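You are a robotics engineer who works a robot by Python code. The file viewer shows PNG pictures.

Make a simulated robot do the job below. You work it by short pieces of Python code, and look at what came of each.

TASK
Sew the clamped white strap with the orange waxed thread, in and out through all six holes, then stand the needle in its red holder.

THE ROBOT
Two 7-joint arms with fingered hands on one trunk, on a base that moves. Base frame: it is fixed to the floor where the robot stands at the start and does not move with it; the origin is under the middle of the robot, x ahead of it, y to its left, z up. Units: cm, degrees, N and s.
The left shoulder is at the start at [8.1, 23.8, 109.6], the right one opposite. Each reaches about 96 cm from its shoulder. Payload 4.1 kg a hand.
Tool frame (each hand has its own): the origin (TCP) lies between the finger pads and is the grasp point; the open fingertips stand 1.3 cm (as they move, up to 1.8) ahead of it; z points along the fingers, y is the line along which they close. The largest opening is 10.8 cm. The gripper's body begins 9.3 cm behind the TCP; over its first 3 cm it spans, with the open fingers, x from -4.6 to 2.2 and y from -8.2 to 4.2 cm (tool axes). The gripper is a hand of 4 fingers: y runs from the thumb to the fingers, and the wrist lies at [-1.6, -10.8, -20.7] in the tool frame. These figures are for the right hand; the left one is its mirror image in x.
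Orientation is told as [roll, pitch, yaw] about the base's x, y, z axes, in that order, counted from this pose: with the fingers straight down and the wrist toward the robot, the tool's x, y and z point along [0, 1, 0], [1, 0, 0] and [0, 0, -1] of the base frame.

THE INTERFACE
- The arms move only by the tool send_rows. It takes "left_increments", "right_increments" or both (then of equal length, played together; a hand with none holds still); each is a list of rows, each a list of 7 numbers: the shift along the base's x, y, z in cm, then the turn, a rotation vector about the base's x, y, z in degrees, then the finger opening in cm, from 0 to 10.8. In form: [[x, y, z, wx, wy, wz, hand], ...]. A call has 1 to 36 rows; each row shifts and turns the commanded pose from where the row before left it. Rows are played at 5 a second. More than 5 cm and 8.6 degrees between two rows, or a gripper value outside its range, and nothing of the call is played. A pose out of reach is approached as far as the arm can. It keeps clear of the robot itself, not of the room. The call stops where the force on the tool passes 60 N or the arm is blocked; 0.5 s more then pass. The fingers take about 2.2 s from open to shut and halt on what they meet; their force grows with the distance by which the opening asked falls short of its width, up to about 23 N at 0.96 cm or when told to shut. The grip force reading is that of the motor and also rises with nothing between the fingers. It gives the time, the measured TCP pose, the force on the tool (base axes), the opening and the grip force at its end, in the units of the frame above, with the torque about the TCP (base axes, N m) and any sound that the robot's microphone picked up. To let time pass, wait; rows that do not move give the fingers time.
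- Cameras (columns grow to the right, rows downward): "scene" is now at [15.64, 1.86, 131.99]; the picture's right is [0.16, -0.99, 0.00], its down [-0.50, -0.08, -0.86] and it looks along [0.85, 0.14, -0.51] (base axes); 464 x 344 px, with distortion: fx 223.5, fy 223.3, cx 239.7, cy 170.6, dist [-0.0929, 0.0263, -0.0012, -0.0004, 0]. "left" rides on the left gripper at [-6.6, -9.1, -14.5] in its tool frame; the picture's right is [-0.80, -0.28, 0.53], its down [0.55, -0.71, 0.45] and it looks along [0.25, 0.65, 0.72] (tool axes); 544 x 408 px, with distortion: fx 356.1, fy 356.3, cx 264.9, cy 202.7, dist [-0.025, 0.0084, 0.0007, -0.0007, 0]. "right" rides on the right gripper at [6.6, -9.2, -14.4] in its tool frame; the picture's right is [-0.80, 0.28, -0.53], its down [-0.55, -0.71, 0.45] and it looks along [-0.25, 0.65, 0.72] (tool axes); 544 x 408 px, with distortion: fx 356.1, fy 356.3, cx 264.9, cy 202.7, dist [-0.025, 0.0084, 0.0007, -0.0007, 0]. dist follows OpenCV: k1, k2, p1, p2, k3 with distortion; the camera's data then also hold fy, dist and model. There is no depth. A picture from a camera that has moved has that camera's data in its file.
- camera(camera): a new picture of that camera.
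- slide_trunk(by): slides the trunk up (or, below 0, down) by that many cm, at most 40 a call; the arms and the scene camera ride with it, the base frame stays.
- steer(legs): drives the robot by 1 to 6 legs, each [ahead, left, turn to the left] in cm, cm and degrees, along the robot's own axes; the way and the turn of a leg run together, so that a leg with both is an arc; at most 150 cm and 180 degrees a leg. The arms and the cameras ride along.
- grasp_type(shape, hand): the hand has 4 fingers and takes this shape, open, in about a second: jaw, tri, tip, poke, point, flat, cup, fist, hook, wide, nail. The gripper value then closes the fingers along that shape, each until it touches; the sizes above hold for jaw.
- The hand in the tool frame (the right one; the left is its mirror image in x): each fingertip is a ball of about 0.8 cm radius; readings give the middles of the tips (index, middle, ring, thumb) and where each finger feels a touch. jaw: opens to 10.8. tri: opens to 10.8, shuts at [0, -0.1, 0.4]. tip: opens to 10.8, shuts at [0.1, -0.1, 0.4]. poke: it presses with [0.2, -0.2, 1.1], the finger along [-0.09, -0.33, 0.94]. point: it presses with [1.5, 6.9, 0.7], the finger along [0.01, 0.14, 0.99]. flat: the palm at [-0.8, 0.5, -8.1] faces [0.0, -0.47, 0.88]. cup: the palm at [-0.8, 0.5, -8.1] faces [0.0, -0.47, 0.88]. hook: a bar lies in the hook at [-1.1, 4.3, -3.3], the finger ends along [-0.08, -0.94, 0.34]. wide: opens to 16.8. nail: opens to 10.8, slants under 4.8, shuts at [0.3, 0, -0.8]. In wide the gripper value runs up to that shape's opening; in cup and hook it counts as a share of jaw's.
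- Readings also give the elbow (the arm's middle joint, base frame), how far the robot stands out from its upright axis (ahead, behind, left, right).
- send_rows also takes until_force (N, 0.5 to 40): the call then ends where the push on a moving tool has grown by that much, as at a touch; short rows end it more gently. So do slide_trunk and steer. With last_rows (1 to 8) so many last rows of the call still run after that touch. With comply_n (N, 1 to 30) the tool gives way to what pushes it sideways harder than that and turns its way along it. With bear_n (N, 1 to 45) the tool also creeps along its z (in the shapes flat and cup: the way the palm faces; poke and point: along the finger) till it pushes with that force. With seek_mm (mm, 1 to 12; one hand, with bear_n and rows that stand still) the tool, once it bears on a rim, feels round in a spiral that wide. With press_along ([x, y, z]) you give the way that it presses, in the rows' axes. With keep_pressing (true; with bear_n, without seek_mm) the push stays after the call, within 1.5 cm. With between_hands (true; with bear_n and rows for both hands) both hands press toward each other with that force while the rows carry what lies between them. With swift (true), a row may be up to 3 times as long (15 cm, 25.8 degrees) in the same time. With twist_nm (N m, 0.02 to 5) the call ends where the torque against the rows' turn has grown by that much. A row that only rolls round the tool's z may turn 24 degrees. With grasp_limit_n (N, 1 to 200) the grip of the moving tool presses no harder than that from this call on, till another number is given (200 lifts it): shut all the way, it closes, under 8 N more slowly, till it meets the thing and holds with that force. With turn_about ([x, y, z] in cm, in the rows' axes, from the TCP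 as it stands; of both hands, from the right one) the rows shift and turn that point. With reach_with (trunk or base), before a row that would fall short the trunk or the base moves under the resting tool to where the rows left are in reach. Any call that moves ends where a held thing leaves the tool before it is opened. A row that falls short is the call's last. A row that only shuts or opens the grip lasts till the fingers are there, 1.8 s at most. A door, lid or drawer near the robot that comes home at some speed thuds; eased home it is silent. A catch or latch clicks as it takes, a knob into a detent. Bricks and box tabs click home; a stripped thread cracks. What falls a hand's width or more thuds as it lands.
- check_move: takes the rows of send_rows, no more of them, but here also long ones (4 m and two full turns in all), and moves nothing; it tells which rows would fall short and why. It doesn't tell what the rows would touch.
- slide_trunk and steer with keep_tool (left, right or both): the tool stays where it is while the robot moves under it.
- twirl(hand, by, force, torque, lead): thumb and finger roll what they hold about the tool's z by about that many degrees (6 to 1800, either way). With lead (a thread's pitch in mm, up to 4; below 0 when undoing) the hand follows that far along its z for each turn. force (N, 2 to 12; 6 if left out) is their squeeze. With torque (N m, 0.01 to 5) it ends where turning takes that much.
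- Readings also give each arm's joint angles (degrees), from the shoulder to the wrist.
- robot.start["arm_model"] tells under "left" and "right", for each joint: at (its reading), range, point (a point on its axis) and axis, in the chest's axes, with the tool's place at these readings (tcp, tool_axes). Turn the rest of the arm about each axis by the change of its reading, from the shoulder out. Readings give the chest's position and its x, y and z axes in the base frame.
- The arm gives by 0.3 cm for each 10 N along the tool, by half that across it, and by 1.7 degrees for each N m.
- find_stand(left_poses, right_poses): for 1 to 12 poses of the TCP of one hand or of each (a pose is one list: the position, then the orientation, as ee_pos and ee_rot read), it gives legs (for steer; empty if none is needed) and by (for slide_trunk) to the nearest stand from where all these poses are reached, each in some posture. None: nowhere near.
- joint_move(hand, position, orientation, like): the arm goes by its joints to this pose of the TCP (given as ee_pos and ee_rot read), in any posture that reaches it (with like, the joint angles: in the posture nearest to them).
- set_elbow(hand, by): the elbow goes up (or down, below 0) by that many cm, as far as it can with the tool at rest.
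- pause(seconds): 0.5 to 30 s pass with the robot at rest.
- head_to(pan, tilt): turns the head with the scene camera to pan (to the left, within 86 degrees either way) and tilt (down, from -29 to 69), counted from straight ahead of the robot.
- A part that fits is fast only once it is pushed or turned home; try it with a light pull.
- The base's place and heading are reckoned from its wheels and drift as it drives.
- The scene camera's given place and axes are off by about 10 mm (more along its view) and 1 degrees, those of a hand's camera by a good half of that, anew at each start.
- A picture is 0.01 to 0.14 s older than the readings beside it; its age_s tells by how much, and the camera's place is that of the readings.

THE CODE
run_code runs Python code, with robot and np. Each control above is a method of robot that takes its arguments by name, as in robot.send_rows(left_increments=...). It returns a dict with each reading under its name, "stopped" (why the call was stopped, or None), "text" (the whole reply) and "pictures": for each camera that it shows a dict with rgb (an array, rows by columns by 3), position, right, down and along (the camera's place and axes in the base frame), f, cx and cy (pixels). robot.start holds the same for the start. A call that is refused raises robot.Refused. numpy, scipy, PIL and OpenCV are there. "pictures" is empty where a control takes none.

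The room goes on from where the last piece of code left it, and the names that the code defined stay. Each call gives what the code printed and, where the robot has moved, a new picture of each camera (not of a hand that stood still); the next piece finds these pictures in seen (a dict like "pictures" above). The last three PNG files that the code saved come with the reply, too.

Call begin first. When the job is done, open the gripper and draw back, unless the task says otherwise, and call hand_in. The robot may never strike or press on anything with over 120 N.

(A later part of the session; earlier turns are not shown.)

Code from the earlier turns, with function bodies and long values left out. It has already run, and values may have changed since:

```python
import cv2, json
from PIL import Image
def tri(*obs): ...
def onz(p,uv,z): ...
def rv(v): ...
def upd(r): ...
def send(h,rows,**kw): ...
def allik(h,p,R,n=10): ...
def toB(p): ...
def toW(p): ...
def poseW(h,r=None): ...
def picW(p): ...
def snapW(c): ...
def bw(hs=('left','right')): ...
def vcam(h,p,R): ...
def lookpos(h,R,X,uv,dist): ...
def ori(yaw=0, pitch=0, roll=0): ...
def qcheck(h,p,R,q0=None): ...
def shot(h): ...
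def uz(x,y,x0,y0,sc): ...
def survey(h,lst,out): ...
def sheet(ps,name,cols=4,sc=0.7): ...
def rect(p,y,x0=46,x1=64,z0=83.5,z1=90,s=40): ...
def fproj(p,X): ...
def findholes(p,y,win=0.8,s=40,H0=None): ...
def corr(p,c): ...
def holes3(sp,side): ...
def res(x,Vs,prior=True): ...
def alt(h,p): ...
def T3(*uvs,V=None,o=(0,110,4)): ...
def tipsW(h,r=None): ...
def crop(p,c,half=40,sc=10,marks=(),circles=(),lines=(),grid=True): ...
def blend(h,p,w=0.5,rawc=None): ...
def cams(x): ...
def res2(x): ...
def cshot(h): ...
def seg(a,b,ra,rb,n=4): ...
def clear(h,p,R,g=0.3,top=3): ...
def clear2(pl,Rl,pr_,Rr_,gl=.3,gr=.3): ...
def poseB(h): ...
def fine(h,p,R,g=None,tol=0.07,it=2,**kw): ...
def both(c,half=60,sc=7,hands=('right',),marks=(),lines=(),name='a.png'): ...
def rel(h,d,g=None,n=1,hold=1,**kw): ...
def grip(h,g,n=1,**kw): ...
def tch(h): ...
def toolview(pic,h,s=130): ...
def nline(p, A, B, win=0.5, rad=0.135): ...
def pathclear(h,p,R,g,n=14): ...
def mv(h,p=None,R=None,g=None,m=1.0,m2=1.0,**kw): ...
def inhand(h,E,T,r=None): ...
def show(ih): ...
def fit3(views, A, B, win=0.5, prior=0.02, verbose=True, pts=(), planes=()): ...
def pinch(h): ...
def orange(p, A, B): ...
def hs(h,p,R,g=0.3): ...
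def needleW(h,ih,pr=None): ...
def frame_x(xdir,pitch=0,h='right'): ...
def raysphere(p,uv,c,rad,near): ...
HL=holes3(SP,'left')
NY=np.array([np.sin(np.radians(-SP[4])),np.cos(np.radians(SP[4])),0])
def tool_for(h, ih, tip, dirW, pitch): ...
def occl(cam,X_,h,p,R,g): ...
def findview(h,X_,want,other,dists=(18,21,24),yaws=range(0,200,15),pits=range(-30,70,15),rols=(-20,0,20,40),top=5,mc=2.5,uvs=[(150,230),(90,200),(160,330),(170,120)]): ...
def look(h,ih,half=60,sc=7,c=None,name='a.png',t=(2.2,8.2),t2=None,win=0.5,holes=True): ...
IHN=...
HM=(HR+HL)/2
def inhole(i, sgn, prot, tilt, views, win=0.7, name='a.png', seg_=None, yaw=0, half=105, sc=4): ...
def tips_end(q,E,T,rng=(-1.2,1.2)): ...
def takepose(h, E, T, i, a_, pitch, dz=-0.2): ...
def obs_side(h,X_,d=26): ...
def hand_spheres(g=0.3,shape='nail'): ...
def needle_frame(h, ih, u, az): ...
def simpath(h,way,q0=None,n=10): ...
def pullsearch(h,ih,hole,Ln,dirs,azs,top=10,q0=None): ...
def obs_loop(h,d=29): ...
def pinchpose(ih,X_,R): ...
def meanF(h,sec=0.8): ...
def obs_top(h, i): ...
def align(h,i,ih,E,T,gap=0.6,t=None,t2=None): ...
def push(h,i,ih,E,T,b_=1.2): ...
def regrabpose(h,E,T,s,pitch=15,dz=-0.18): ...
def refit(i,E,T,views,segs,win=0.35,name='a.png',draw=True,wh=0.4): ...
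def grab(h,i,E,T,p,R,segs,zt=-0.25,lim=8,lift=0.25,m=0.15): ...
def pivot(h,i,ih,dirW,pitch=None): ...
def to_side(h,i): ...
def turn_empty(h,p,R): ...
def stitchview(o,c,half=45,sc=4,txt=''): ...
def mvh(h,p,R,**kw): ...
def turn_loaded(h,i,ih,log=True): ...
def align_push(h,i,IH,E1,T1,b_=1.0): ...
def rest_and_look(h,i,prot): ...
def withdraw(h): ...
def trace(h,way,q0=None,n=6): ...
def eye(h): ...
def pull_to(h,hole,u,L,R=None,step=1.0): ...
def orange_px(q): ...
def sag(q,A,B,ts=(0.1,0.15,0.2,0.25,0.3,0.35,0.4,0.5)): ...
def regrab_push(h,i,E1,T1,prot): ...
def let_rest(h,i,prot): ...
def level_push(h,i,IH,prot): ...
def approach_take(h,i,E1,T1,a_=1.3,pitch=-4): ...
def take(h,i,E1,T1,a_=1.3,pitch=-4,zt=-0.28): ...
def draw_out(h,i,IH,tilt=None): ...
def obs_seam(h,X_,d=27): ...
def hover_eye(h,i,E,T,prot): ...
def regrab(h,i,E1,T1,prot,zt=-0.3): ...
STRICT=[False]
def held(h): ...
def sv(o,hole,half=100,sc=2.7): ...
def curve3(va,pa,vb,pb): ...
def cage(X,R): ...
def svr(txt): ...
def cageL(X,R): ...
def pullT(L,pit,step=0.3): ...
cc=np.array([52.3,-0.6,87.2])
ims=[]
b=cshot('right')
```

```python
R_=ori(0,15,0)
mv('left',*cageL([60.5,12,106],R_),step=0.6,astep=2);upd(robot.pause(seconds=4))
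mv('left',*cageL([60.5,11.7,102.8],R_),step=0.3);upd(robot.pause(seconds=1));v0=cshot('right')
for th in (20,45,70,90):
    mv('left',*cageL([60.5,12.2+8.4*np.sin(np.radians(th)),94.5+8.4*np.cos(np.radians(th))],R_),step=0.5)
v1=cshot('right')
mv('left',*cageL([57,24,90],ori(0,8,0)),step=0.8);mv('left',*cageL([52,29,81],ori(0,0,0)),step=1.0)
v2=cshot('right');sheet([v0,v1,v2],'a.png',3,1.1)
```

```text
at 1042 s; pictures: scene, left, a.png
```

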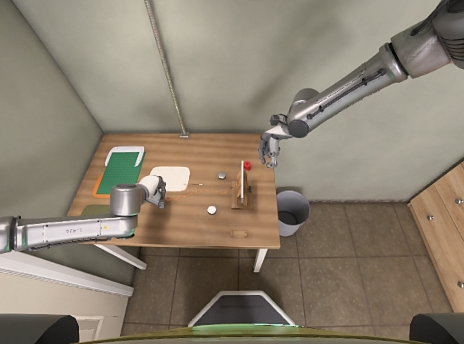

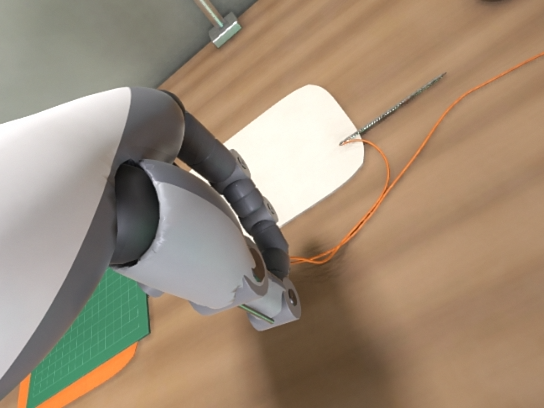

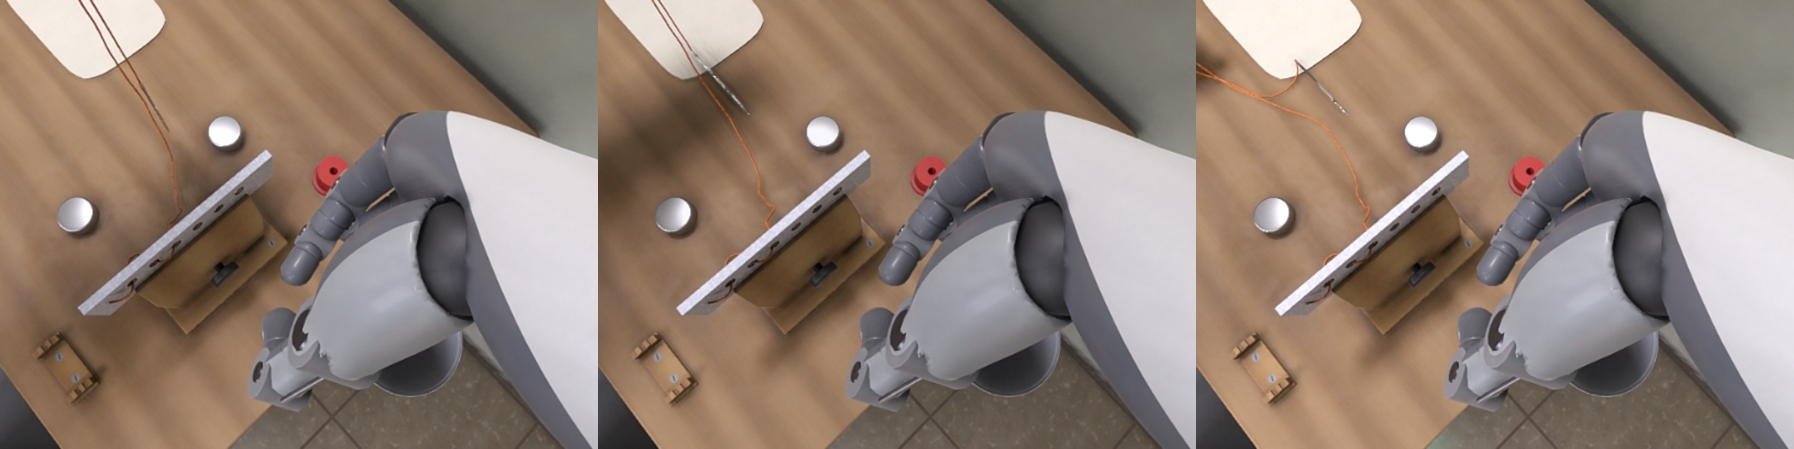

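```python
mv('left',*cageL([52,29,78],ori(0,0,0)),step=0.8);grip('left',1.6,1);upd(robot.pause(seconds=0.5))
mv('left',*cageL([52,29,83],ori(0,0,0)),step=1.0)
mv('left',*cageL([60.3,20,82],ori(0,0,-8)),step=1.5,g=0.9)
import linecache
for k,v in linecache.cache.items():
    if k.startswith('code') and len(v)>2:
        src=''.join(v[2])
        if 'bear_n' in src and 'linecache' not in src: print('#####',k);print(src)
a=cshot('left');b=cshot('right')
sheet([crop(q,fproj(q,np.array([60.5,19.5,76.1]))[0],70,6) for q in (a,b)],'a.png',2,1)
```

```text
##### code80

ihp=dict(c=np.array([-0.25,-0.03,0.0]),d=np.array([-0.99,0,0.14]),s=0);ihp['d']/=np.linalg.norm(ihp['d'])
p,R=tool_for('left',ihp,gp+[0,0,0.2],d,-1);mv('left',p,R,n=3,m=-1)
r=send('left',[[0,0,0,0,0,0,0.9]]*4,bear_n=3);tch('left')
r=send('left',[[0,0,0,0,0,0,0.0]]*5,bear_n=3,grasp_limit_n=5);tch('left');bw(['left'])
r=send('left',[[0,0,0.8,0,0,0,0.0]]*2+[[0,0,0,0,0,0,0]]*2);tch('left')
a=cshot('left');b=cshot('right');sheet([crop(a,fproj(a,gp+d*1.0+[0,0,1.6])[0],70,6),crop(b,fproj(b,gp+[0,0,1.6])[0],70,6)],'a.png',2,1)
at 1049 s; pictures: scene, left, a.png
```

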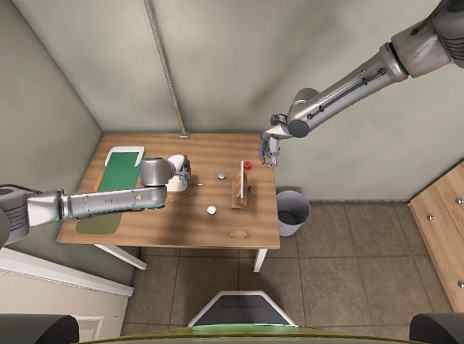

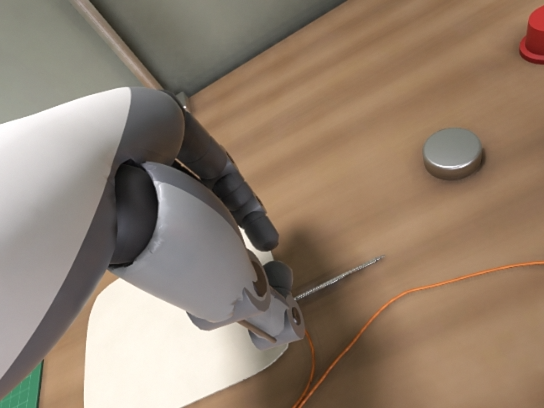

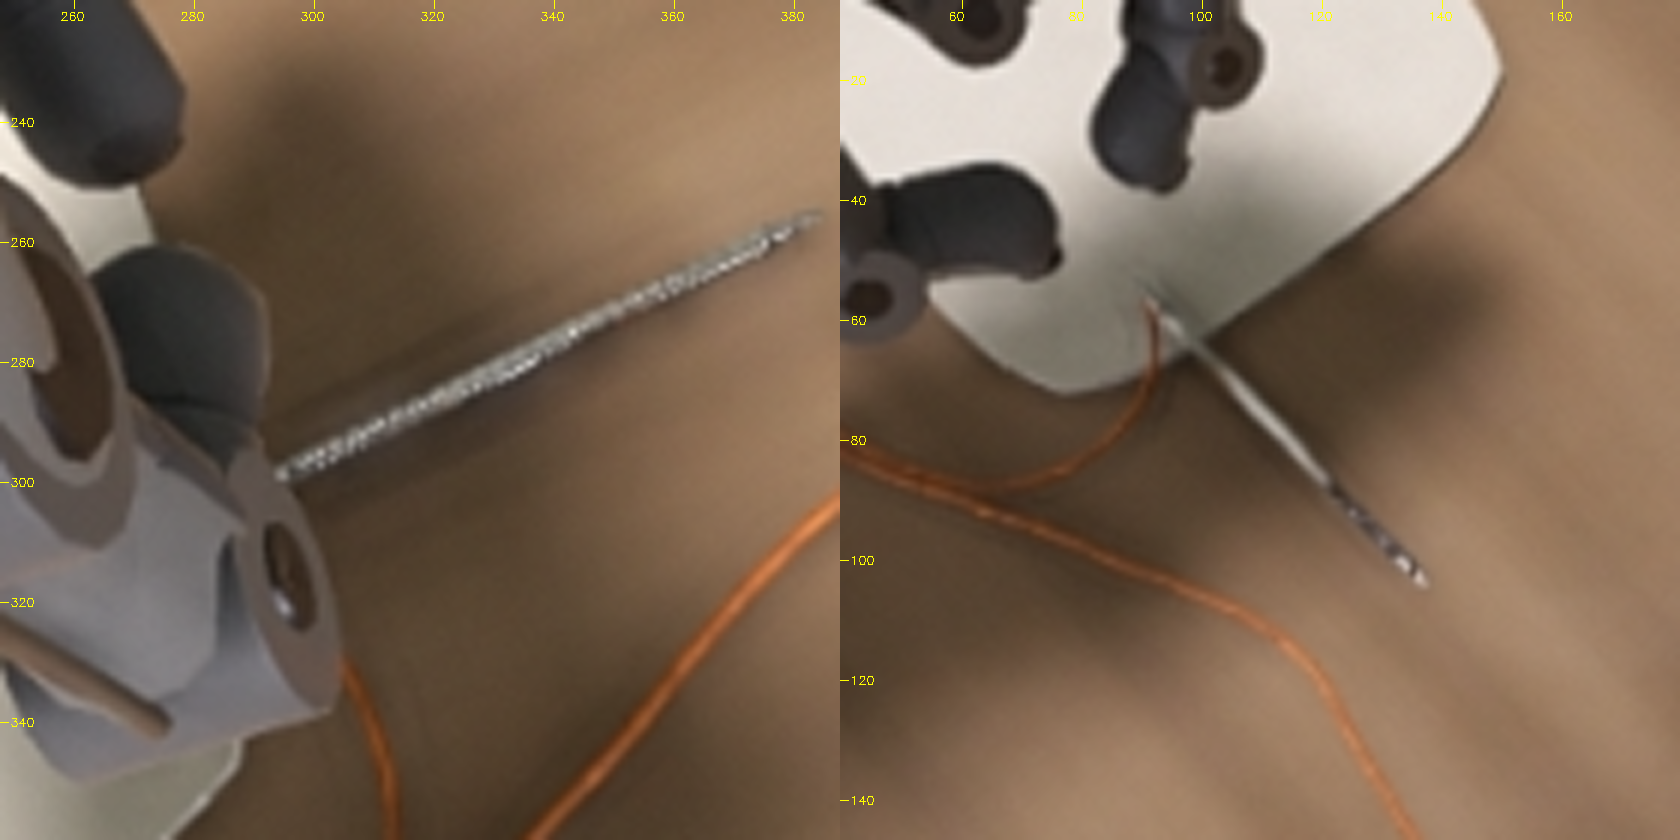

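```python
Tt,e=tri((a,(384.5,255.5)),(b,(137.8,104.5)));print(Tt,e,onz(a,(384.5,255.5),76.13),onz(b,(137.8,104.5),76.13),onz(a,(295,298.5),76.2),onz(b,(91,56),76.3))
Tn=onz(a,(384.5,255.5),76.13);Mn=onz(a,(295,298.5),76.22);d=(Tn-Mn)/np.linalg.norm(Tn-Mn);gp=Tn-4.9*d;print(gp,d)
ihp=dict(c=np.array([-0.25,-0.03,0.0]),d=np.array([-0.99,0,0.14]),s=0);ihp['d']/=np.linalg.norm(ihp['d'])
p,R=tool_for('left',ihp,gp+[0,0,1.0],d,-1);mv('left',p,R,step=1,m=0.3);fine('left',p,R,it=1)
a=cshot('left');b=cshot('right')
sheet([crop(q,fproj(q,gp+d)[0],60,7,lines=[(Tn-8.4*d,Tn)],marks=[gp,Tn]) for q in (a,b)],'a.png',2,1)
```

```text
[60.65 14.84 75.93] [0.01, 0.01] [60.57 14.86 76.13] [60.62 14.7  76.13] [60.65 21.08 76.2 ] [60.54 22.98 76.3 ]
[60.62 19.76 76.2 ] [-0.01 -1.   -0.01]
at 1051 s; pictures: scene, left, a.png
```

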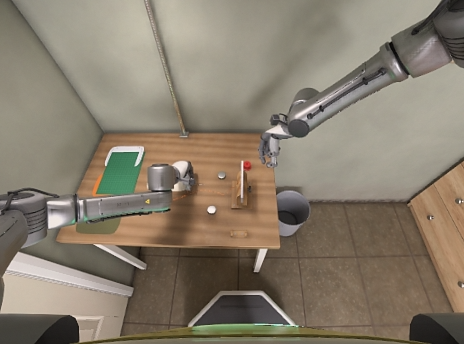

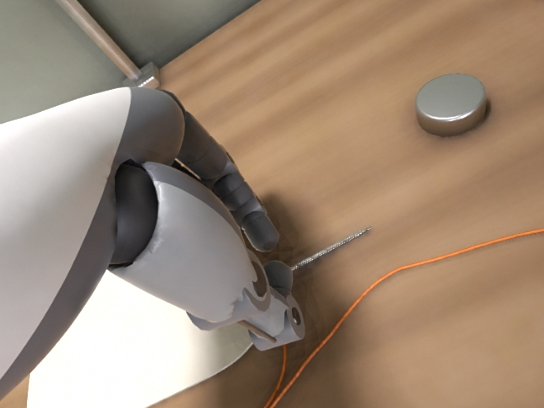

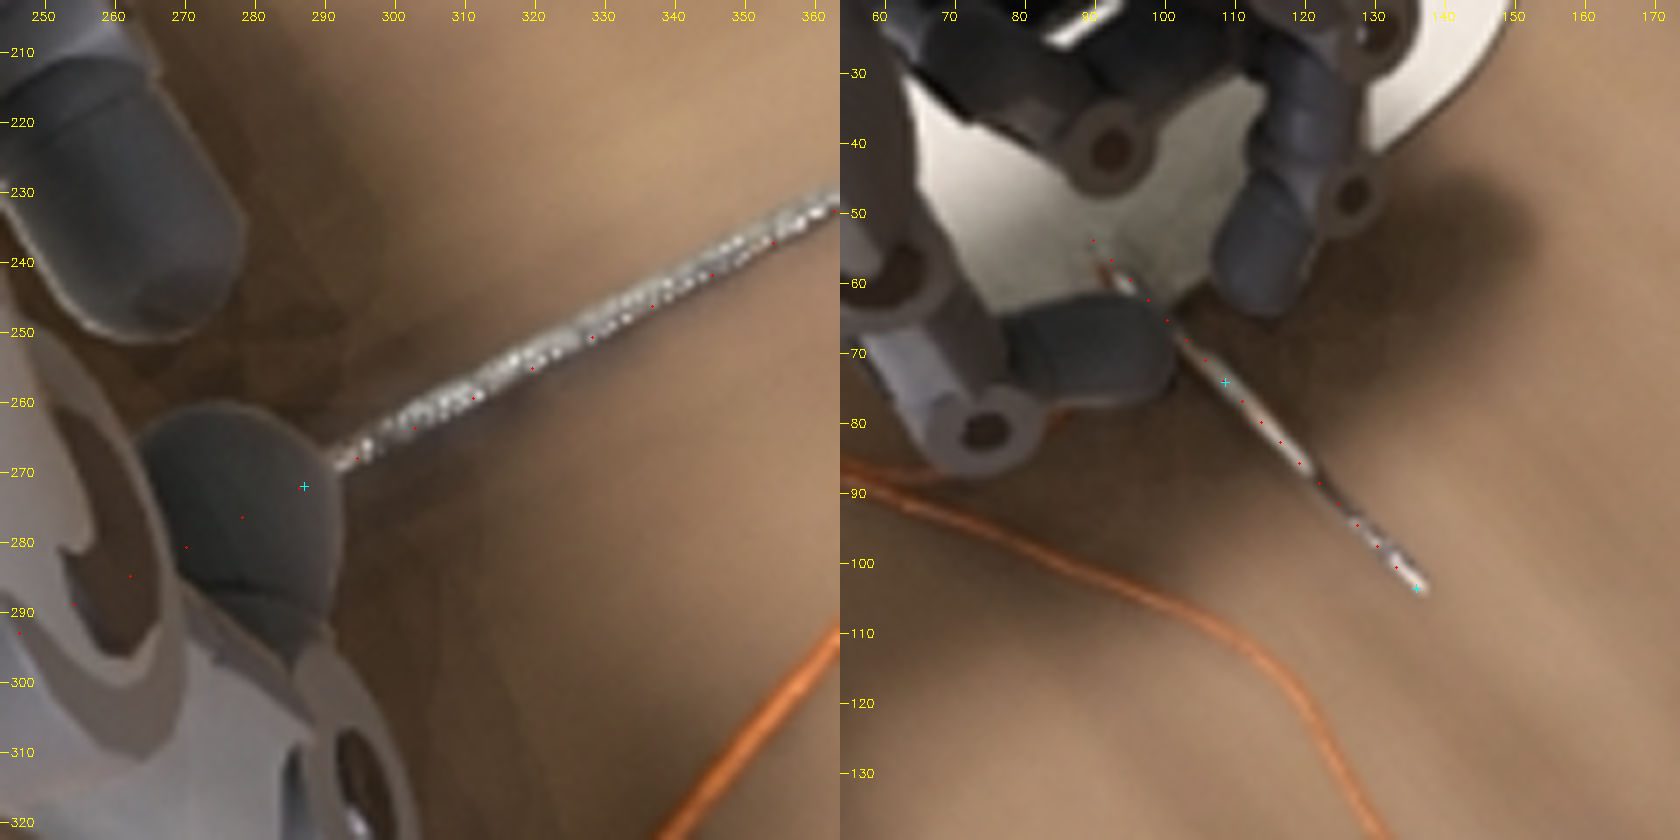

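```python
gp=gp+[0.03,0,0]
p,R=tool_for('left',ihp,gp+[0,0,0.2],d,-1);mv('left',p,R,n=3,m=-1)
r=send('left',[[0,0,0,0,0,0,0.9]]*4,bear_n=3);tch('left')
r=send('left',[[0,0,0,0,0,0,0.0]]*5,bear_n=3,grasp_limit_n=5);tch('left');bw(['left'])
r=send('left',[[0,0,0.8,0,0,0,0.0]]*2+[[0,0,0,0,0,0,0]]*2);tch('left')
a=cshot('left');b=cshot('right');sheet([crop(a,fproj(a,gp+d*1.0+[0,0,1.6])[0],70,6),crop(b,fproj(b,gp+[0,0,1.6])[0],70,6)],'a.png',2,1)
```

```text
left tips [-0.3, 1.21, -0.81] [-0.12, -1.22, -0.95] touch [[-0.6, 0.96, 0.02], None, None, None] w 0.95 gf 0.2 F [1.63 0.77 1.9 ] mean [0.12 0.1  0.51]
left tips [-0.25, 0.47, -0.88] [-0.28, -0.5, -0.92] touch None w 0.0 gf 4.8 F [-0.55  0.38  4.  ] mean [ 0.02 -0.2   2.48]
t 1054.9 stopped: None
  left [60.55 19.88 75.92] [-7.1  0.5 -1. ] F [-0.55  0.38  4.  ] w 0.0 gf 4.8 q [34.6, 42.8, -80.3, 84.8, 4.1, -39.3, 92.8] el [ 28.94  45.42 112.85]
  >> ["left joints allow a turn about the tool's z of: [110.0, -140.0]"]
left tips [-0.25, 0.47, -0.88] [-0.28, -0.5, -0.92] touch None w 0.0 gf 2.2 F [ 0.31  0.06 -0.9 ] mean [-0.2   0.14 -0.12]
at 1056 s; pictures: scene, left, a.png
```

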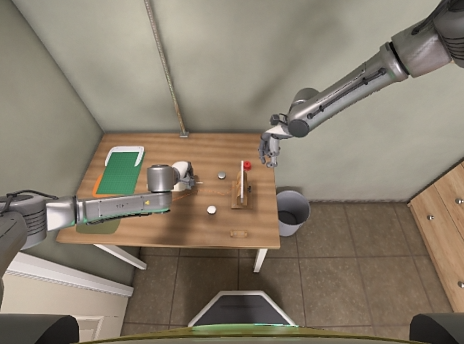

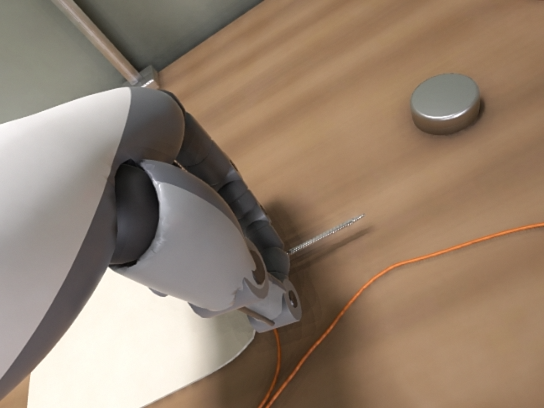

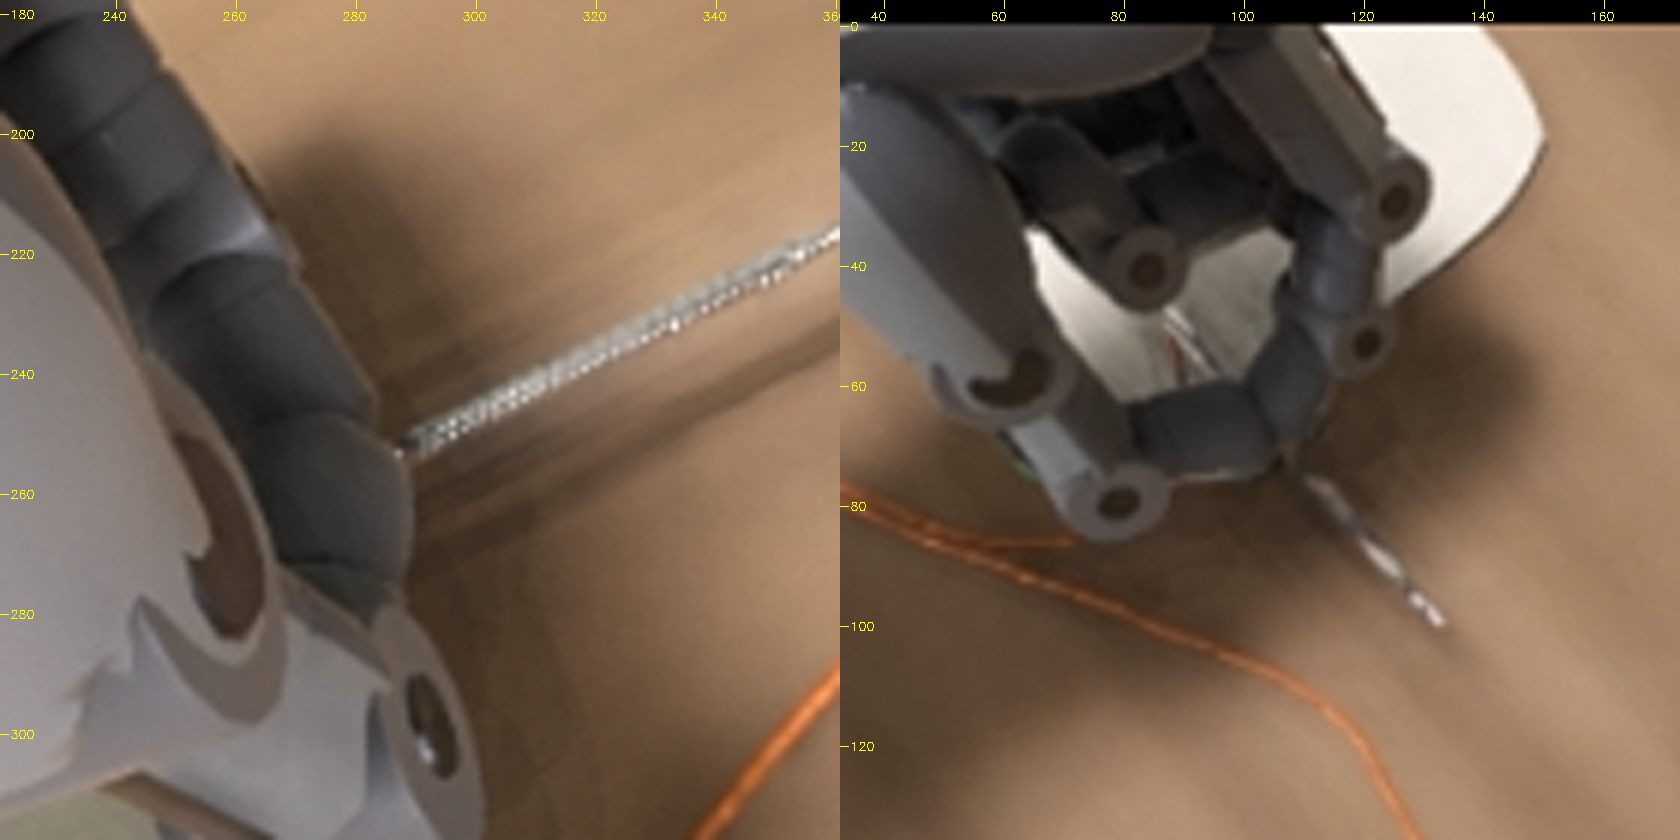

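```python
grip('left',0,3,grasp_limit_n=8);tch('left');rel('left',[0,0,1.2],n=3,hold=2);tch('left')
STRICT[0]=False
IH=dict(IHN['left']);IH['s']=4.95
a=cshot('left');b=cshot('right');E,T=needleW('left',IH)
sheet([crop(q,fproj(q,T)[0]-o_,60,7,lines=[(E,T)],marks=[T]) for q,o_ in ((a,[30,-10]),(b,[15,15]))],'a.png',2,1)
```

```text
left tips [-0.25, 0.47, -0.88] [-0.28, -0.5, -0.92] touch None w 0.0 gf 3.7 F [-0.48  0.17  0.5 ] mean [ 0.05 -0.13 -0.07]
left tips [-0.25, 0.47, -0.88] [-0.28, -0.5, -0.92] touch None w 0.0 gf 3.5 F [0.34 0.25 0.5 ] mean [ 0.07 -0.04 -0.31]
at 1058 s; pictures: scene, left, a.png
```

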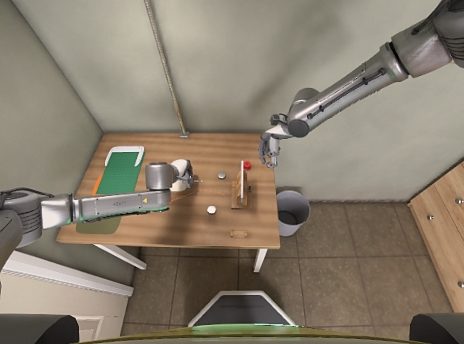

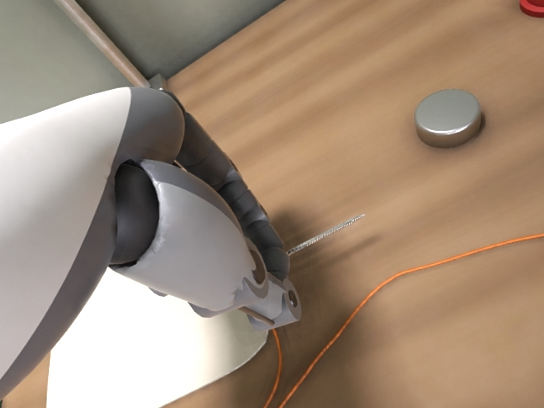

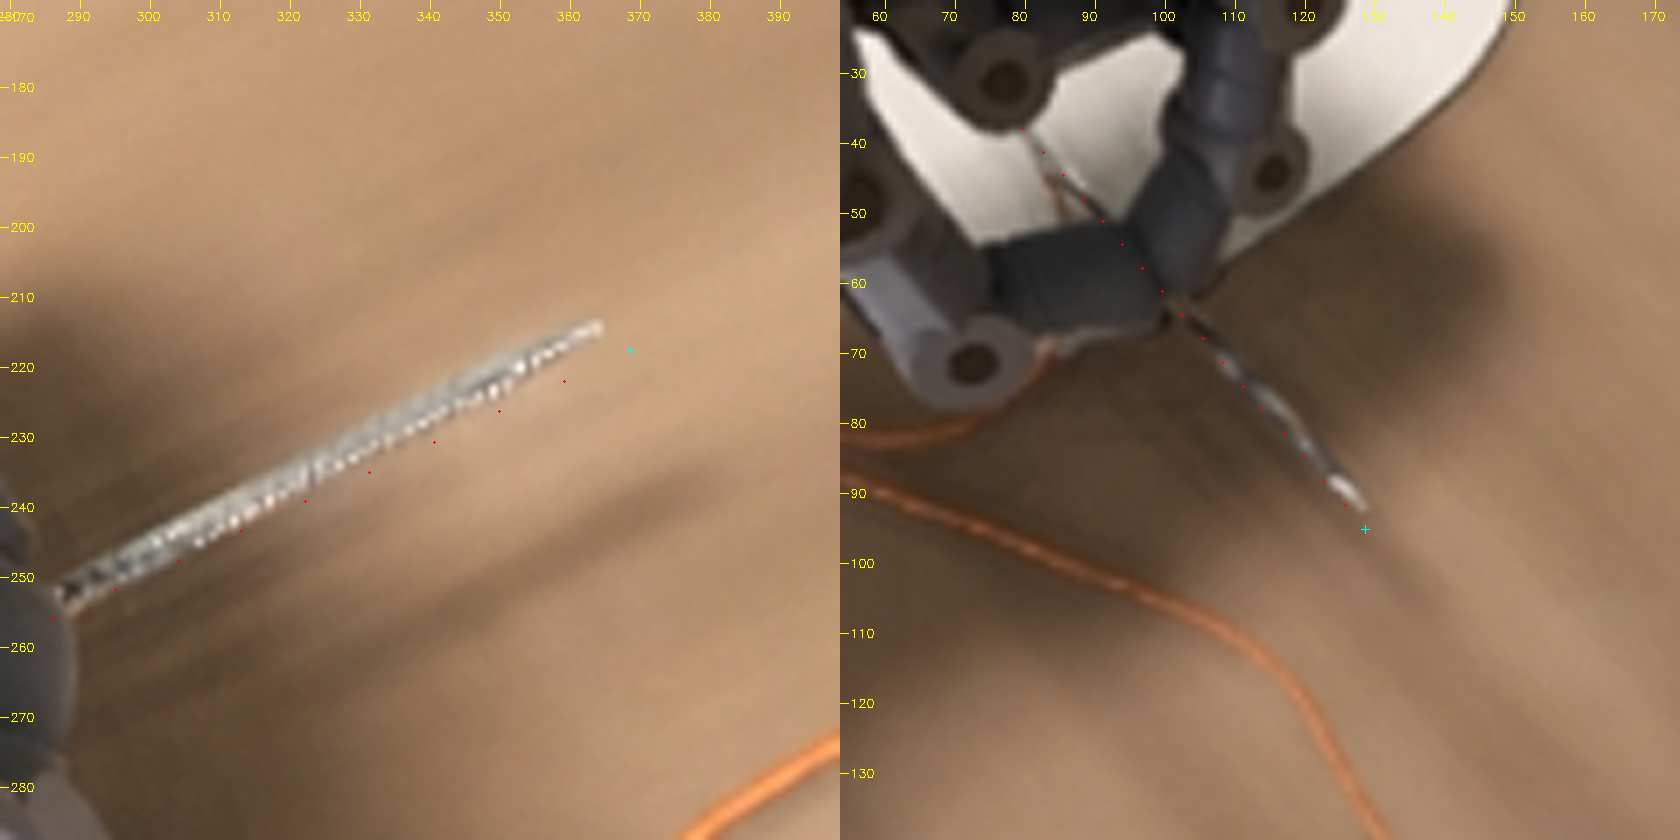

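```python
Tt,e=tri((a,(364.7,214)),(b,(129,92.8)));pc=pinch('left')+poseW('left')[1]@np.array([0,0.07,0.03]);d=(Tt-pc)/np.linalg.norm(Tt-pc);IH=inhand('left',Tt-8.5*d,Tt);print(show(IH),e)
h='left'
pre=tool_for(h,IH,HL[3]+NY*2.2,-NY,15)
mv(h,pre[0]+[0,5,-6],pre[1],step=0.6,astep=2);mv(h,pre[0]+[0,1,0],pre[1],step=0.6);mv(h,*pre,step=0.5);tch(h)
po,Ro=obs_top('right',3);mv('right',po+[0,-2,1],Ro,step=2);mv('right',po,Ro,step=1.5,m=0.8)
IH,E1,T1,a,b=look('left',IH,t=(8.5-IH['s']+1.1,8.1),win=0.7)
```

```text
c [-0.27  0.1  -0.09] d [-0.99  0.01  0.16] s 4.87 ang -9.1 yaw 0.4 [0.0, 0.0]
left tips [-0.25, 0.47, -0.88] [-0.28, -0.5, -0.92] touch None w 0.0 gf 3.4 F [1.36 0.3  0.1 ] mean None
  view 25.6 [ 0.02 -0.04];  view 25.5 [-0.03 -0.04];
  view 25.5 [ 0.03 -0.01];  view 25.5 [-0.01  0.  ];
c [-0.28  0.11 -0.14] d [-0.99 -0.01  0.17] s 4.87 ang -9.7 yaw -0.4 tip [56.5   2.38 87.24] dir [-0.02 -1.   -0.01]
at 1068 s; pictures: scene, right, left, a.png
```

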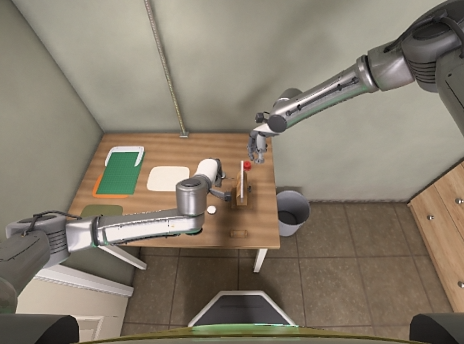

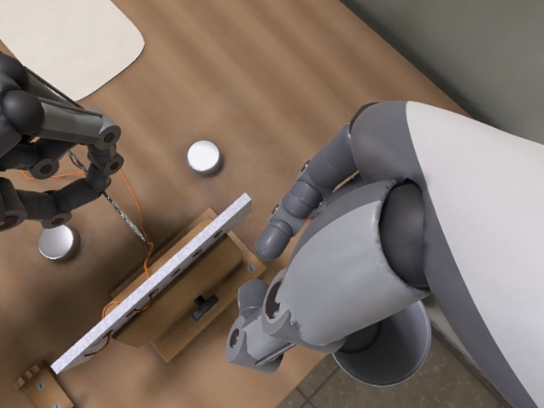

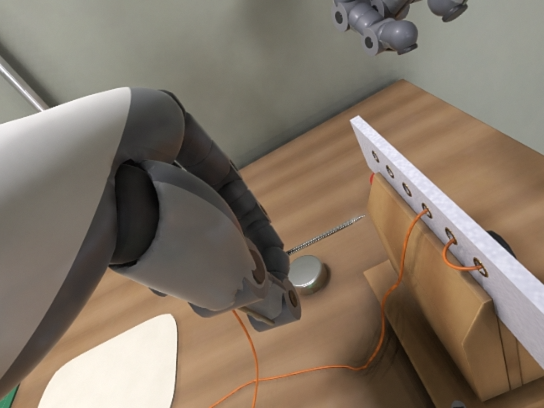

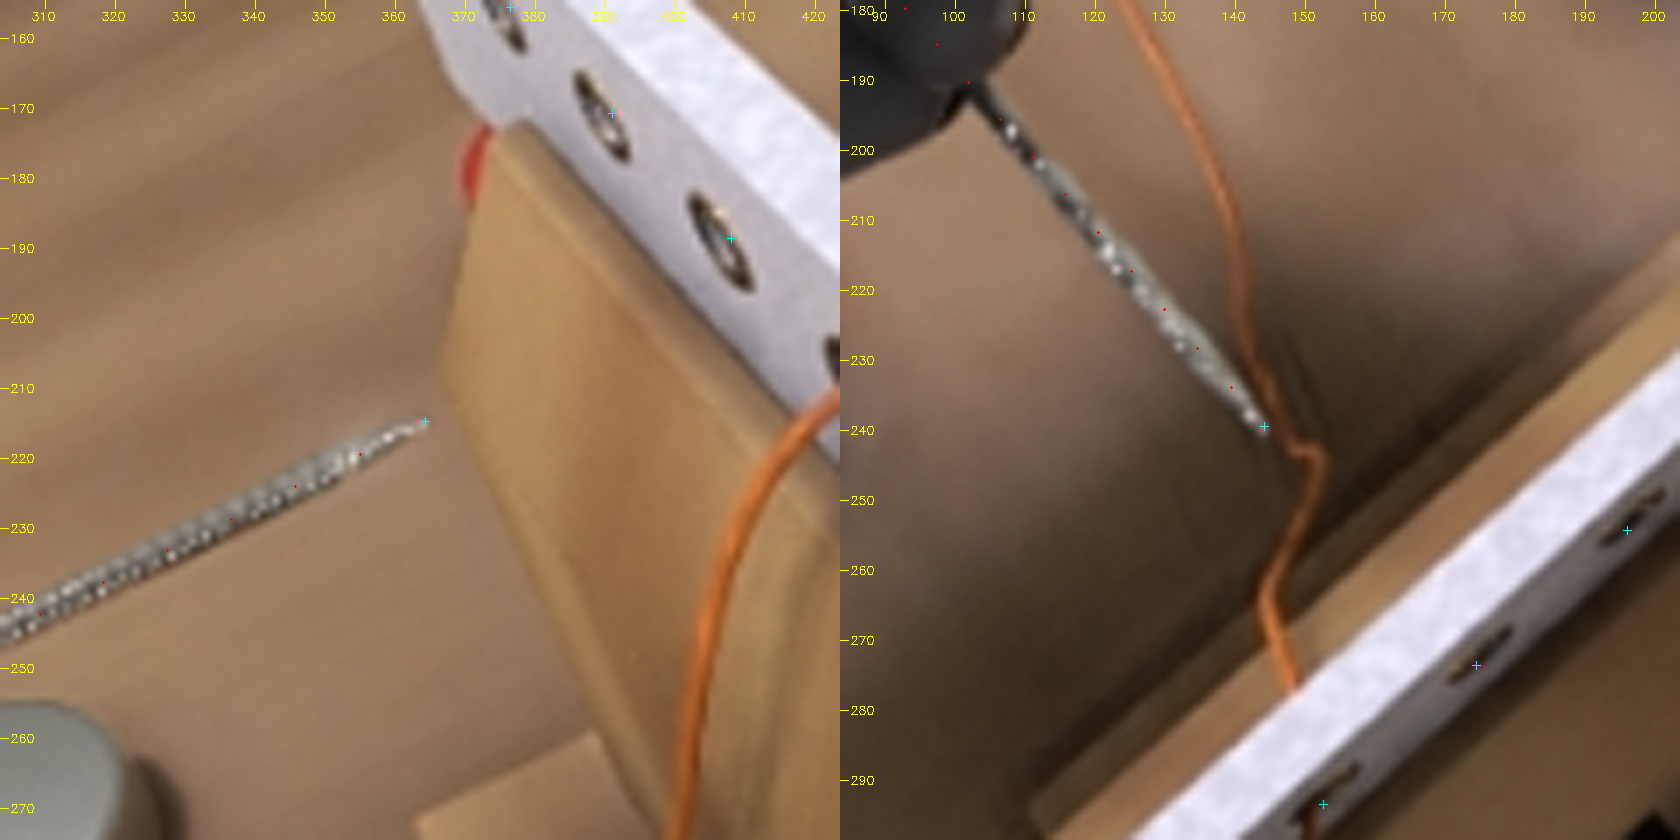

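```python
def align_push(h,i,IH,E1,T1,b_=1.0):
    for k in range(4):
        IH,E1,T1,err=align(h,i,IH,E1,T1)
        if np.hypot(err[0],err[2])<(0.085 if k==0 else 0.115): break
    else: raise Exception('not aligned')
    prot,st=push(h,i,IH,E1,T1,b_)
    o='left' if h=='right' else 'right';a=cshot(h);b=cshot(o);E1,T1=needleW(h,IH)
    sheet([crop(q,fproj(q,HM[i])[0],70,6,lines=[(E1,T1)],marks=[T1]) for q in (a,b)],'b.png',2,1)
    return IH,prot,st
IH,prot,st=align_push('left',3,IH,E1,T1,1.4)
```

```text
no touch on left
  view 28.4 [0. 0.];  view 23.3 [-0.02 -0.04];
  view 28.4 [0. 0.];  view 23.3 [-0.01  0.01];
c [-0.29  0.1  -0.15] d [-0.99 -0.01  0.17] s 4.87 ang -9.5 yaw -0.4 tip [56.48  0.66 87.39] dir [-0.02 -1.   -0.01]
err [-0.03  0.06 -0.02]
no touch on left
left tips [-0.25, 0.47, -0.88] [-0.28, -0.5, -0.92] touch None w 0.0 gf 3.5 F [-0.86  0.33 -0.7 ] mean None
protrusion 3.004809475562278
at 1072 s; pictures: scene, left, a.png, b.png
```

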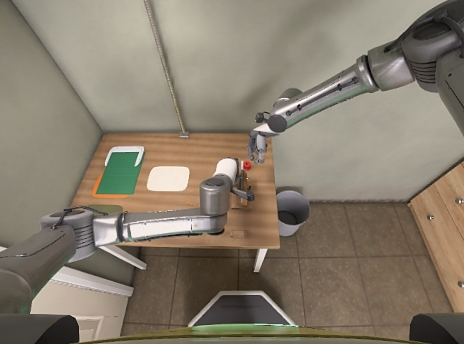

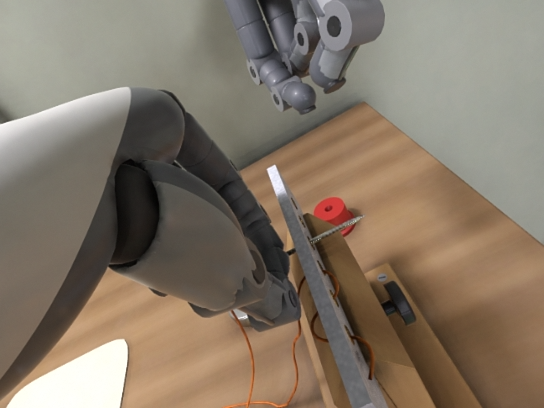

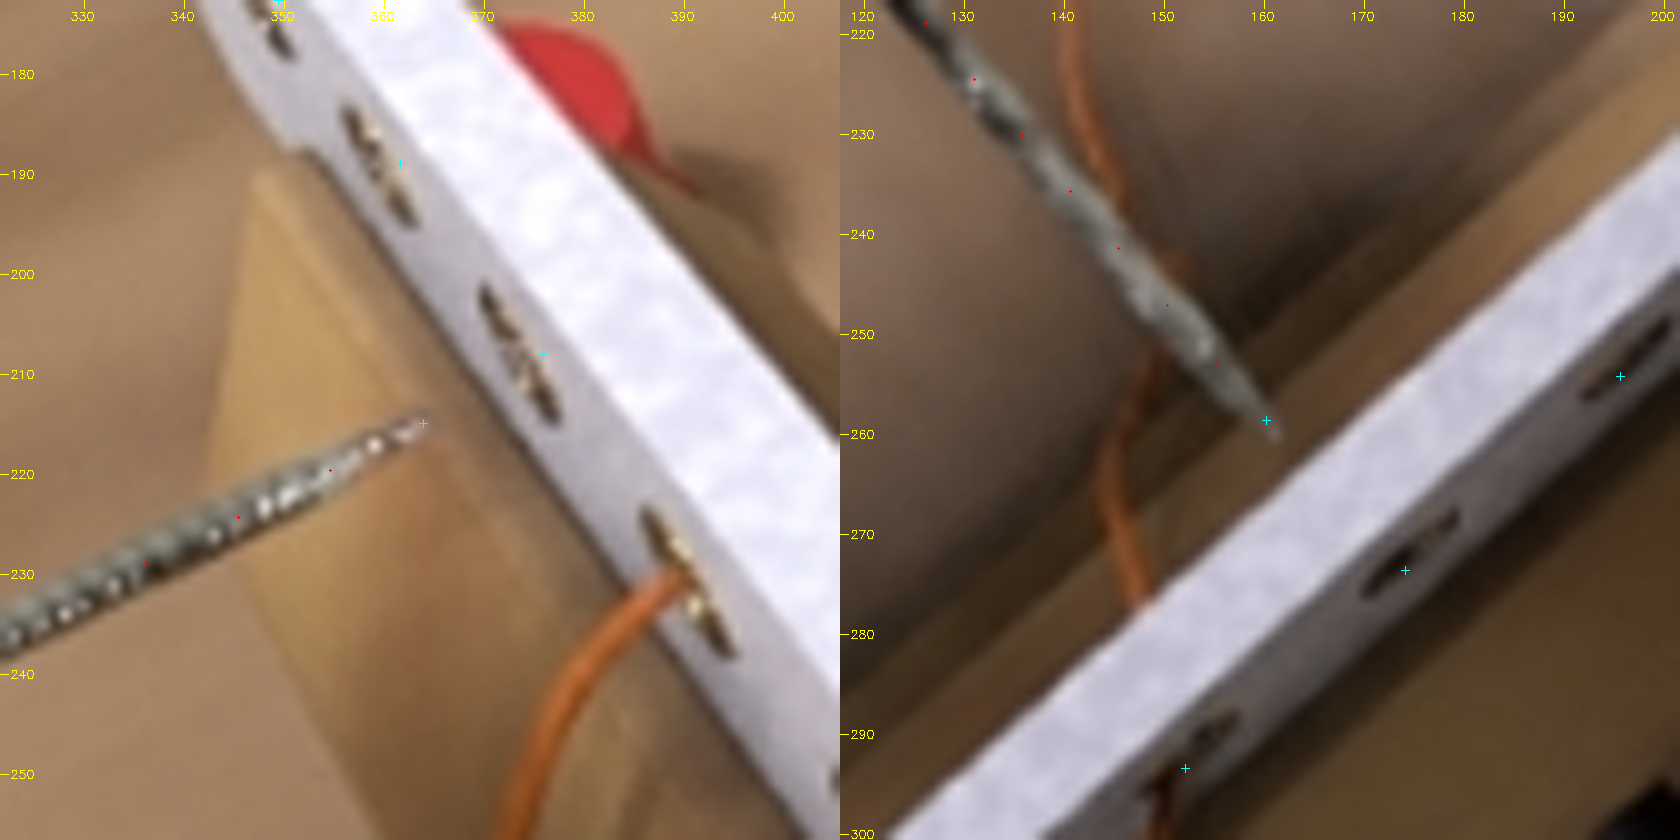

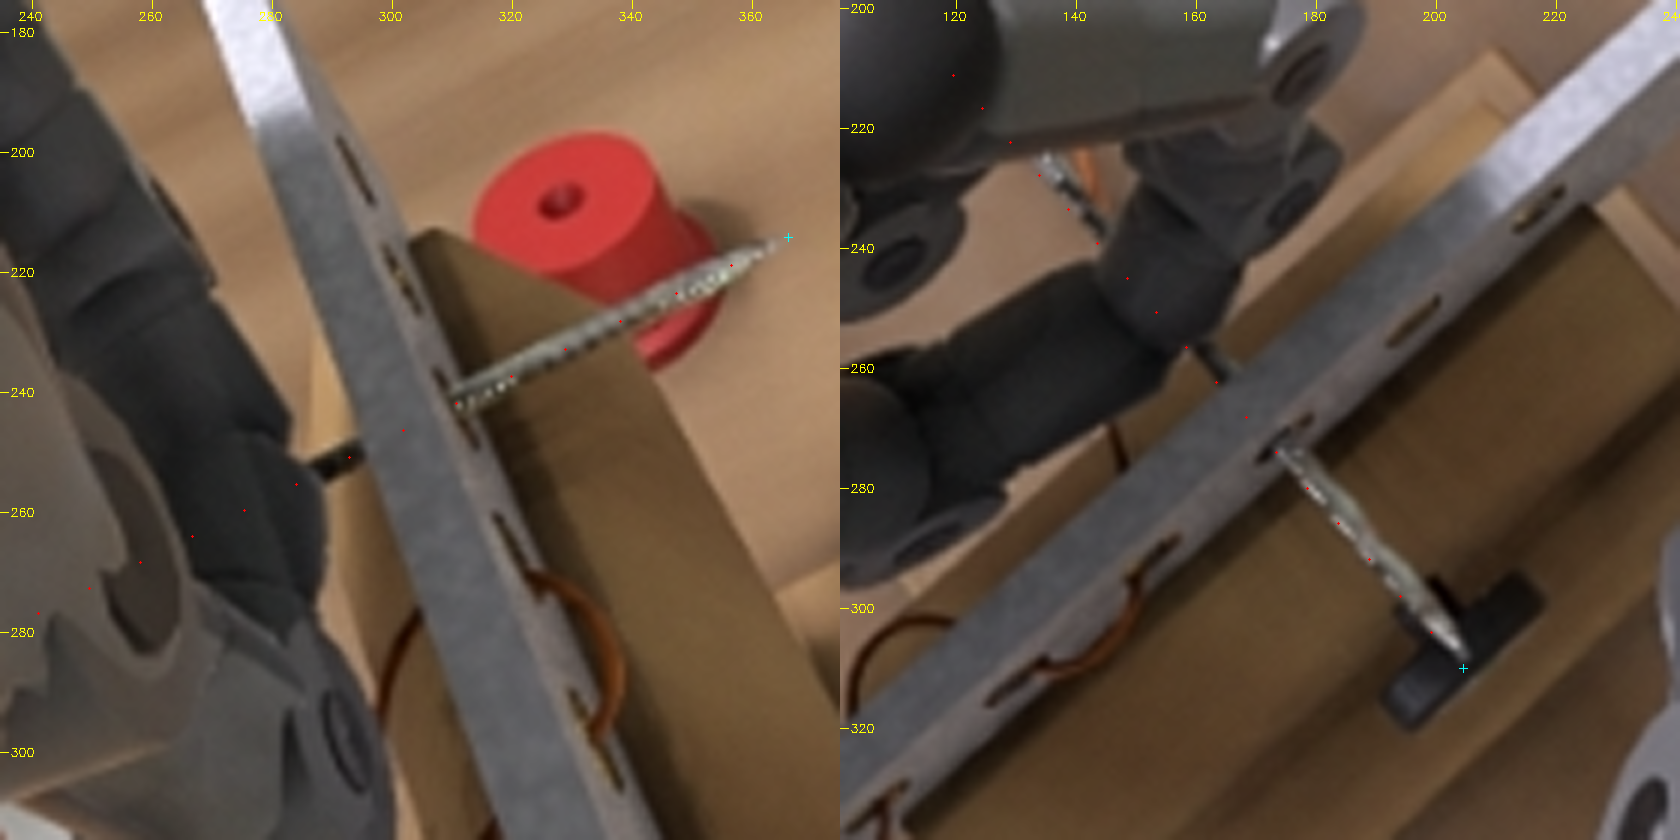

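```python
STRICT[0]=True
def rest_hover(h,i,prot):
    o='left' if h=='right' else 'right';sgn=1 if h=='right' else -1
    grip(h,1.25,1);upd(robot.pause(seconds=0.8));tch(h)
    rel(h,[0,-sgn*0.4,1.0],hold=0,g=1.3);rel(h,[0,-sgn*0.5,0.1],hold=1)
    a=cshot(h);b=cshot(o);t0=8.5-prot+0.5
    E,T=inhole(i,sgn,prot,23,[a,b],seg_=[(t0,8.2),(t0,8.2)],half=70,sc=6,win=0.8,name='a.png')
    return hover_eye(h,i,E,T,prot)
prot=2.8
E1,T1=rest_hover('left',3,prot)
```

```text
left tips [-0.2, 1.31, -0.68] [-0.01, -1.44, -0.88] touch None w 1.13 gf 0.0 F [-0.67  0.91 -0.4 ] mean [ 0.2  -0.23  0.05]
  view 27.1 [0.15 0.26];  view 25.7 [0.1  0.26];
  view 27.2 [0.01 0.  ];  view 25.5 [0. 0.];
tilt 24.3 yaw 5.1 off hole [ 0.05 -0.    0.06]
[(1.0, 'clamp'), (2.02, 'clampT'), (2.54, 'strap')]
  view 26.2 [-0.04 -0.06];  view 26.4 [-0.01  0.01];
  view 26.3 [ 0.   -0.01];  view 26.3 [0.   0.01];
tilt 23.5 yaw 5.1 off hole [ 0.03 -0.   -0.04] prot 2.80
c [0.   0.06 1.24] d [-0.98 -0.03  0.21] s 7.80 ang -11.8 yaw -1.6
at 1077 s; pictures: scene, left, a.png, b.png
```

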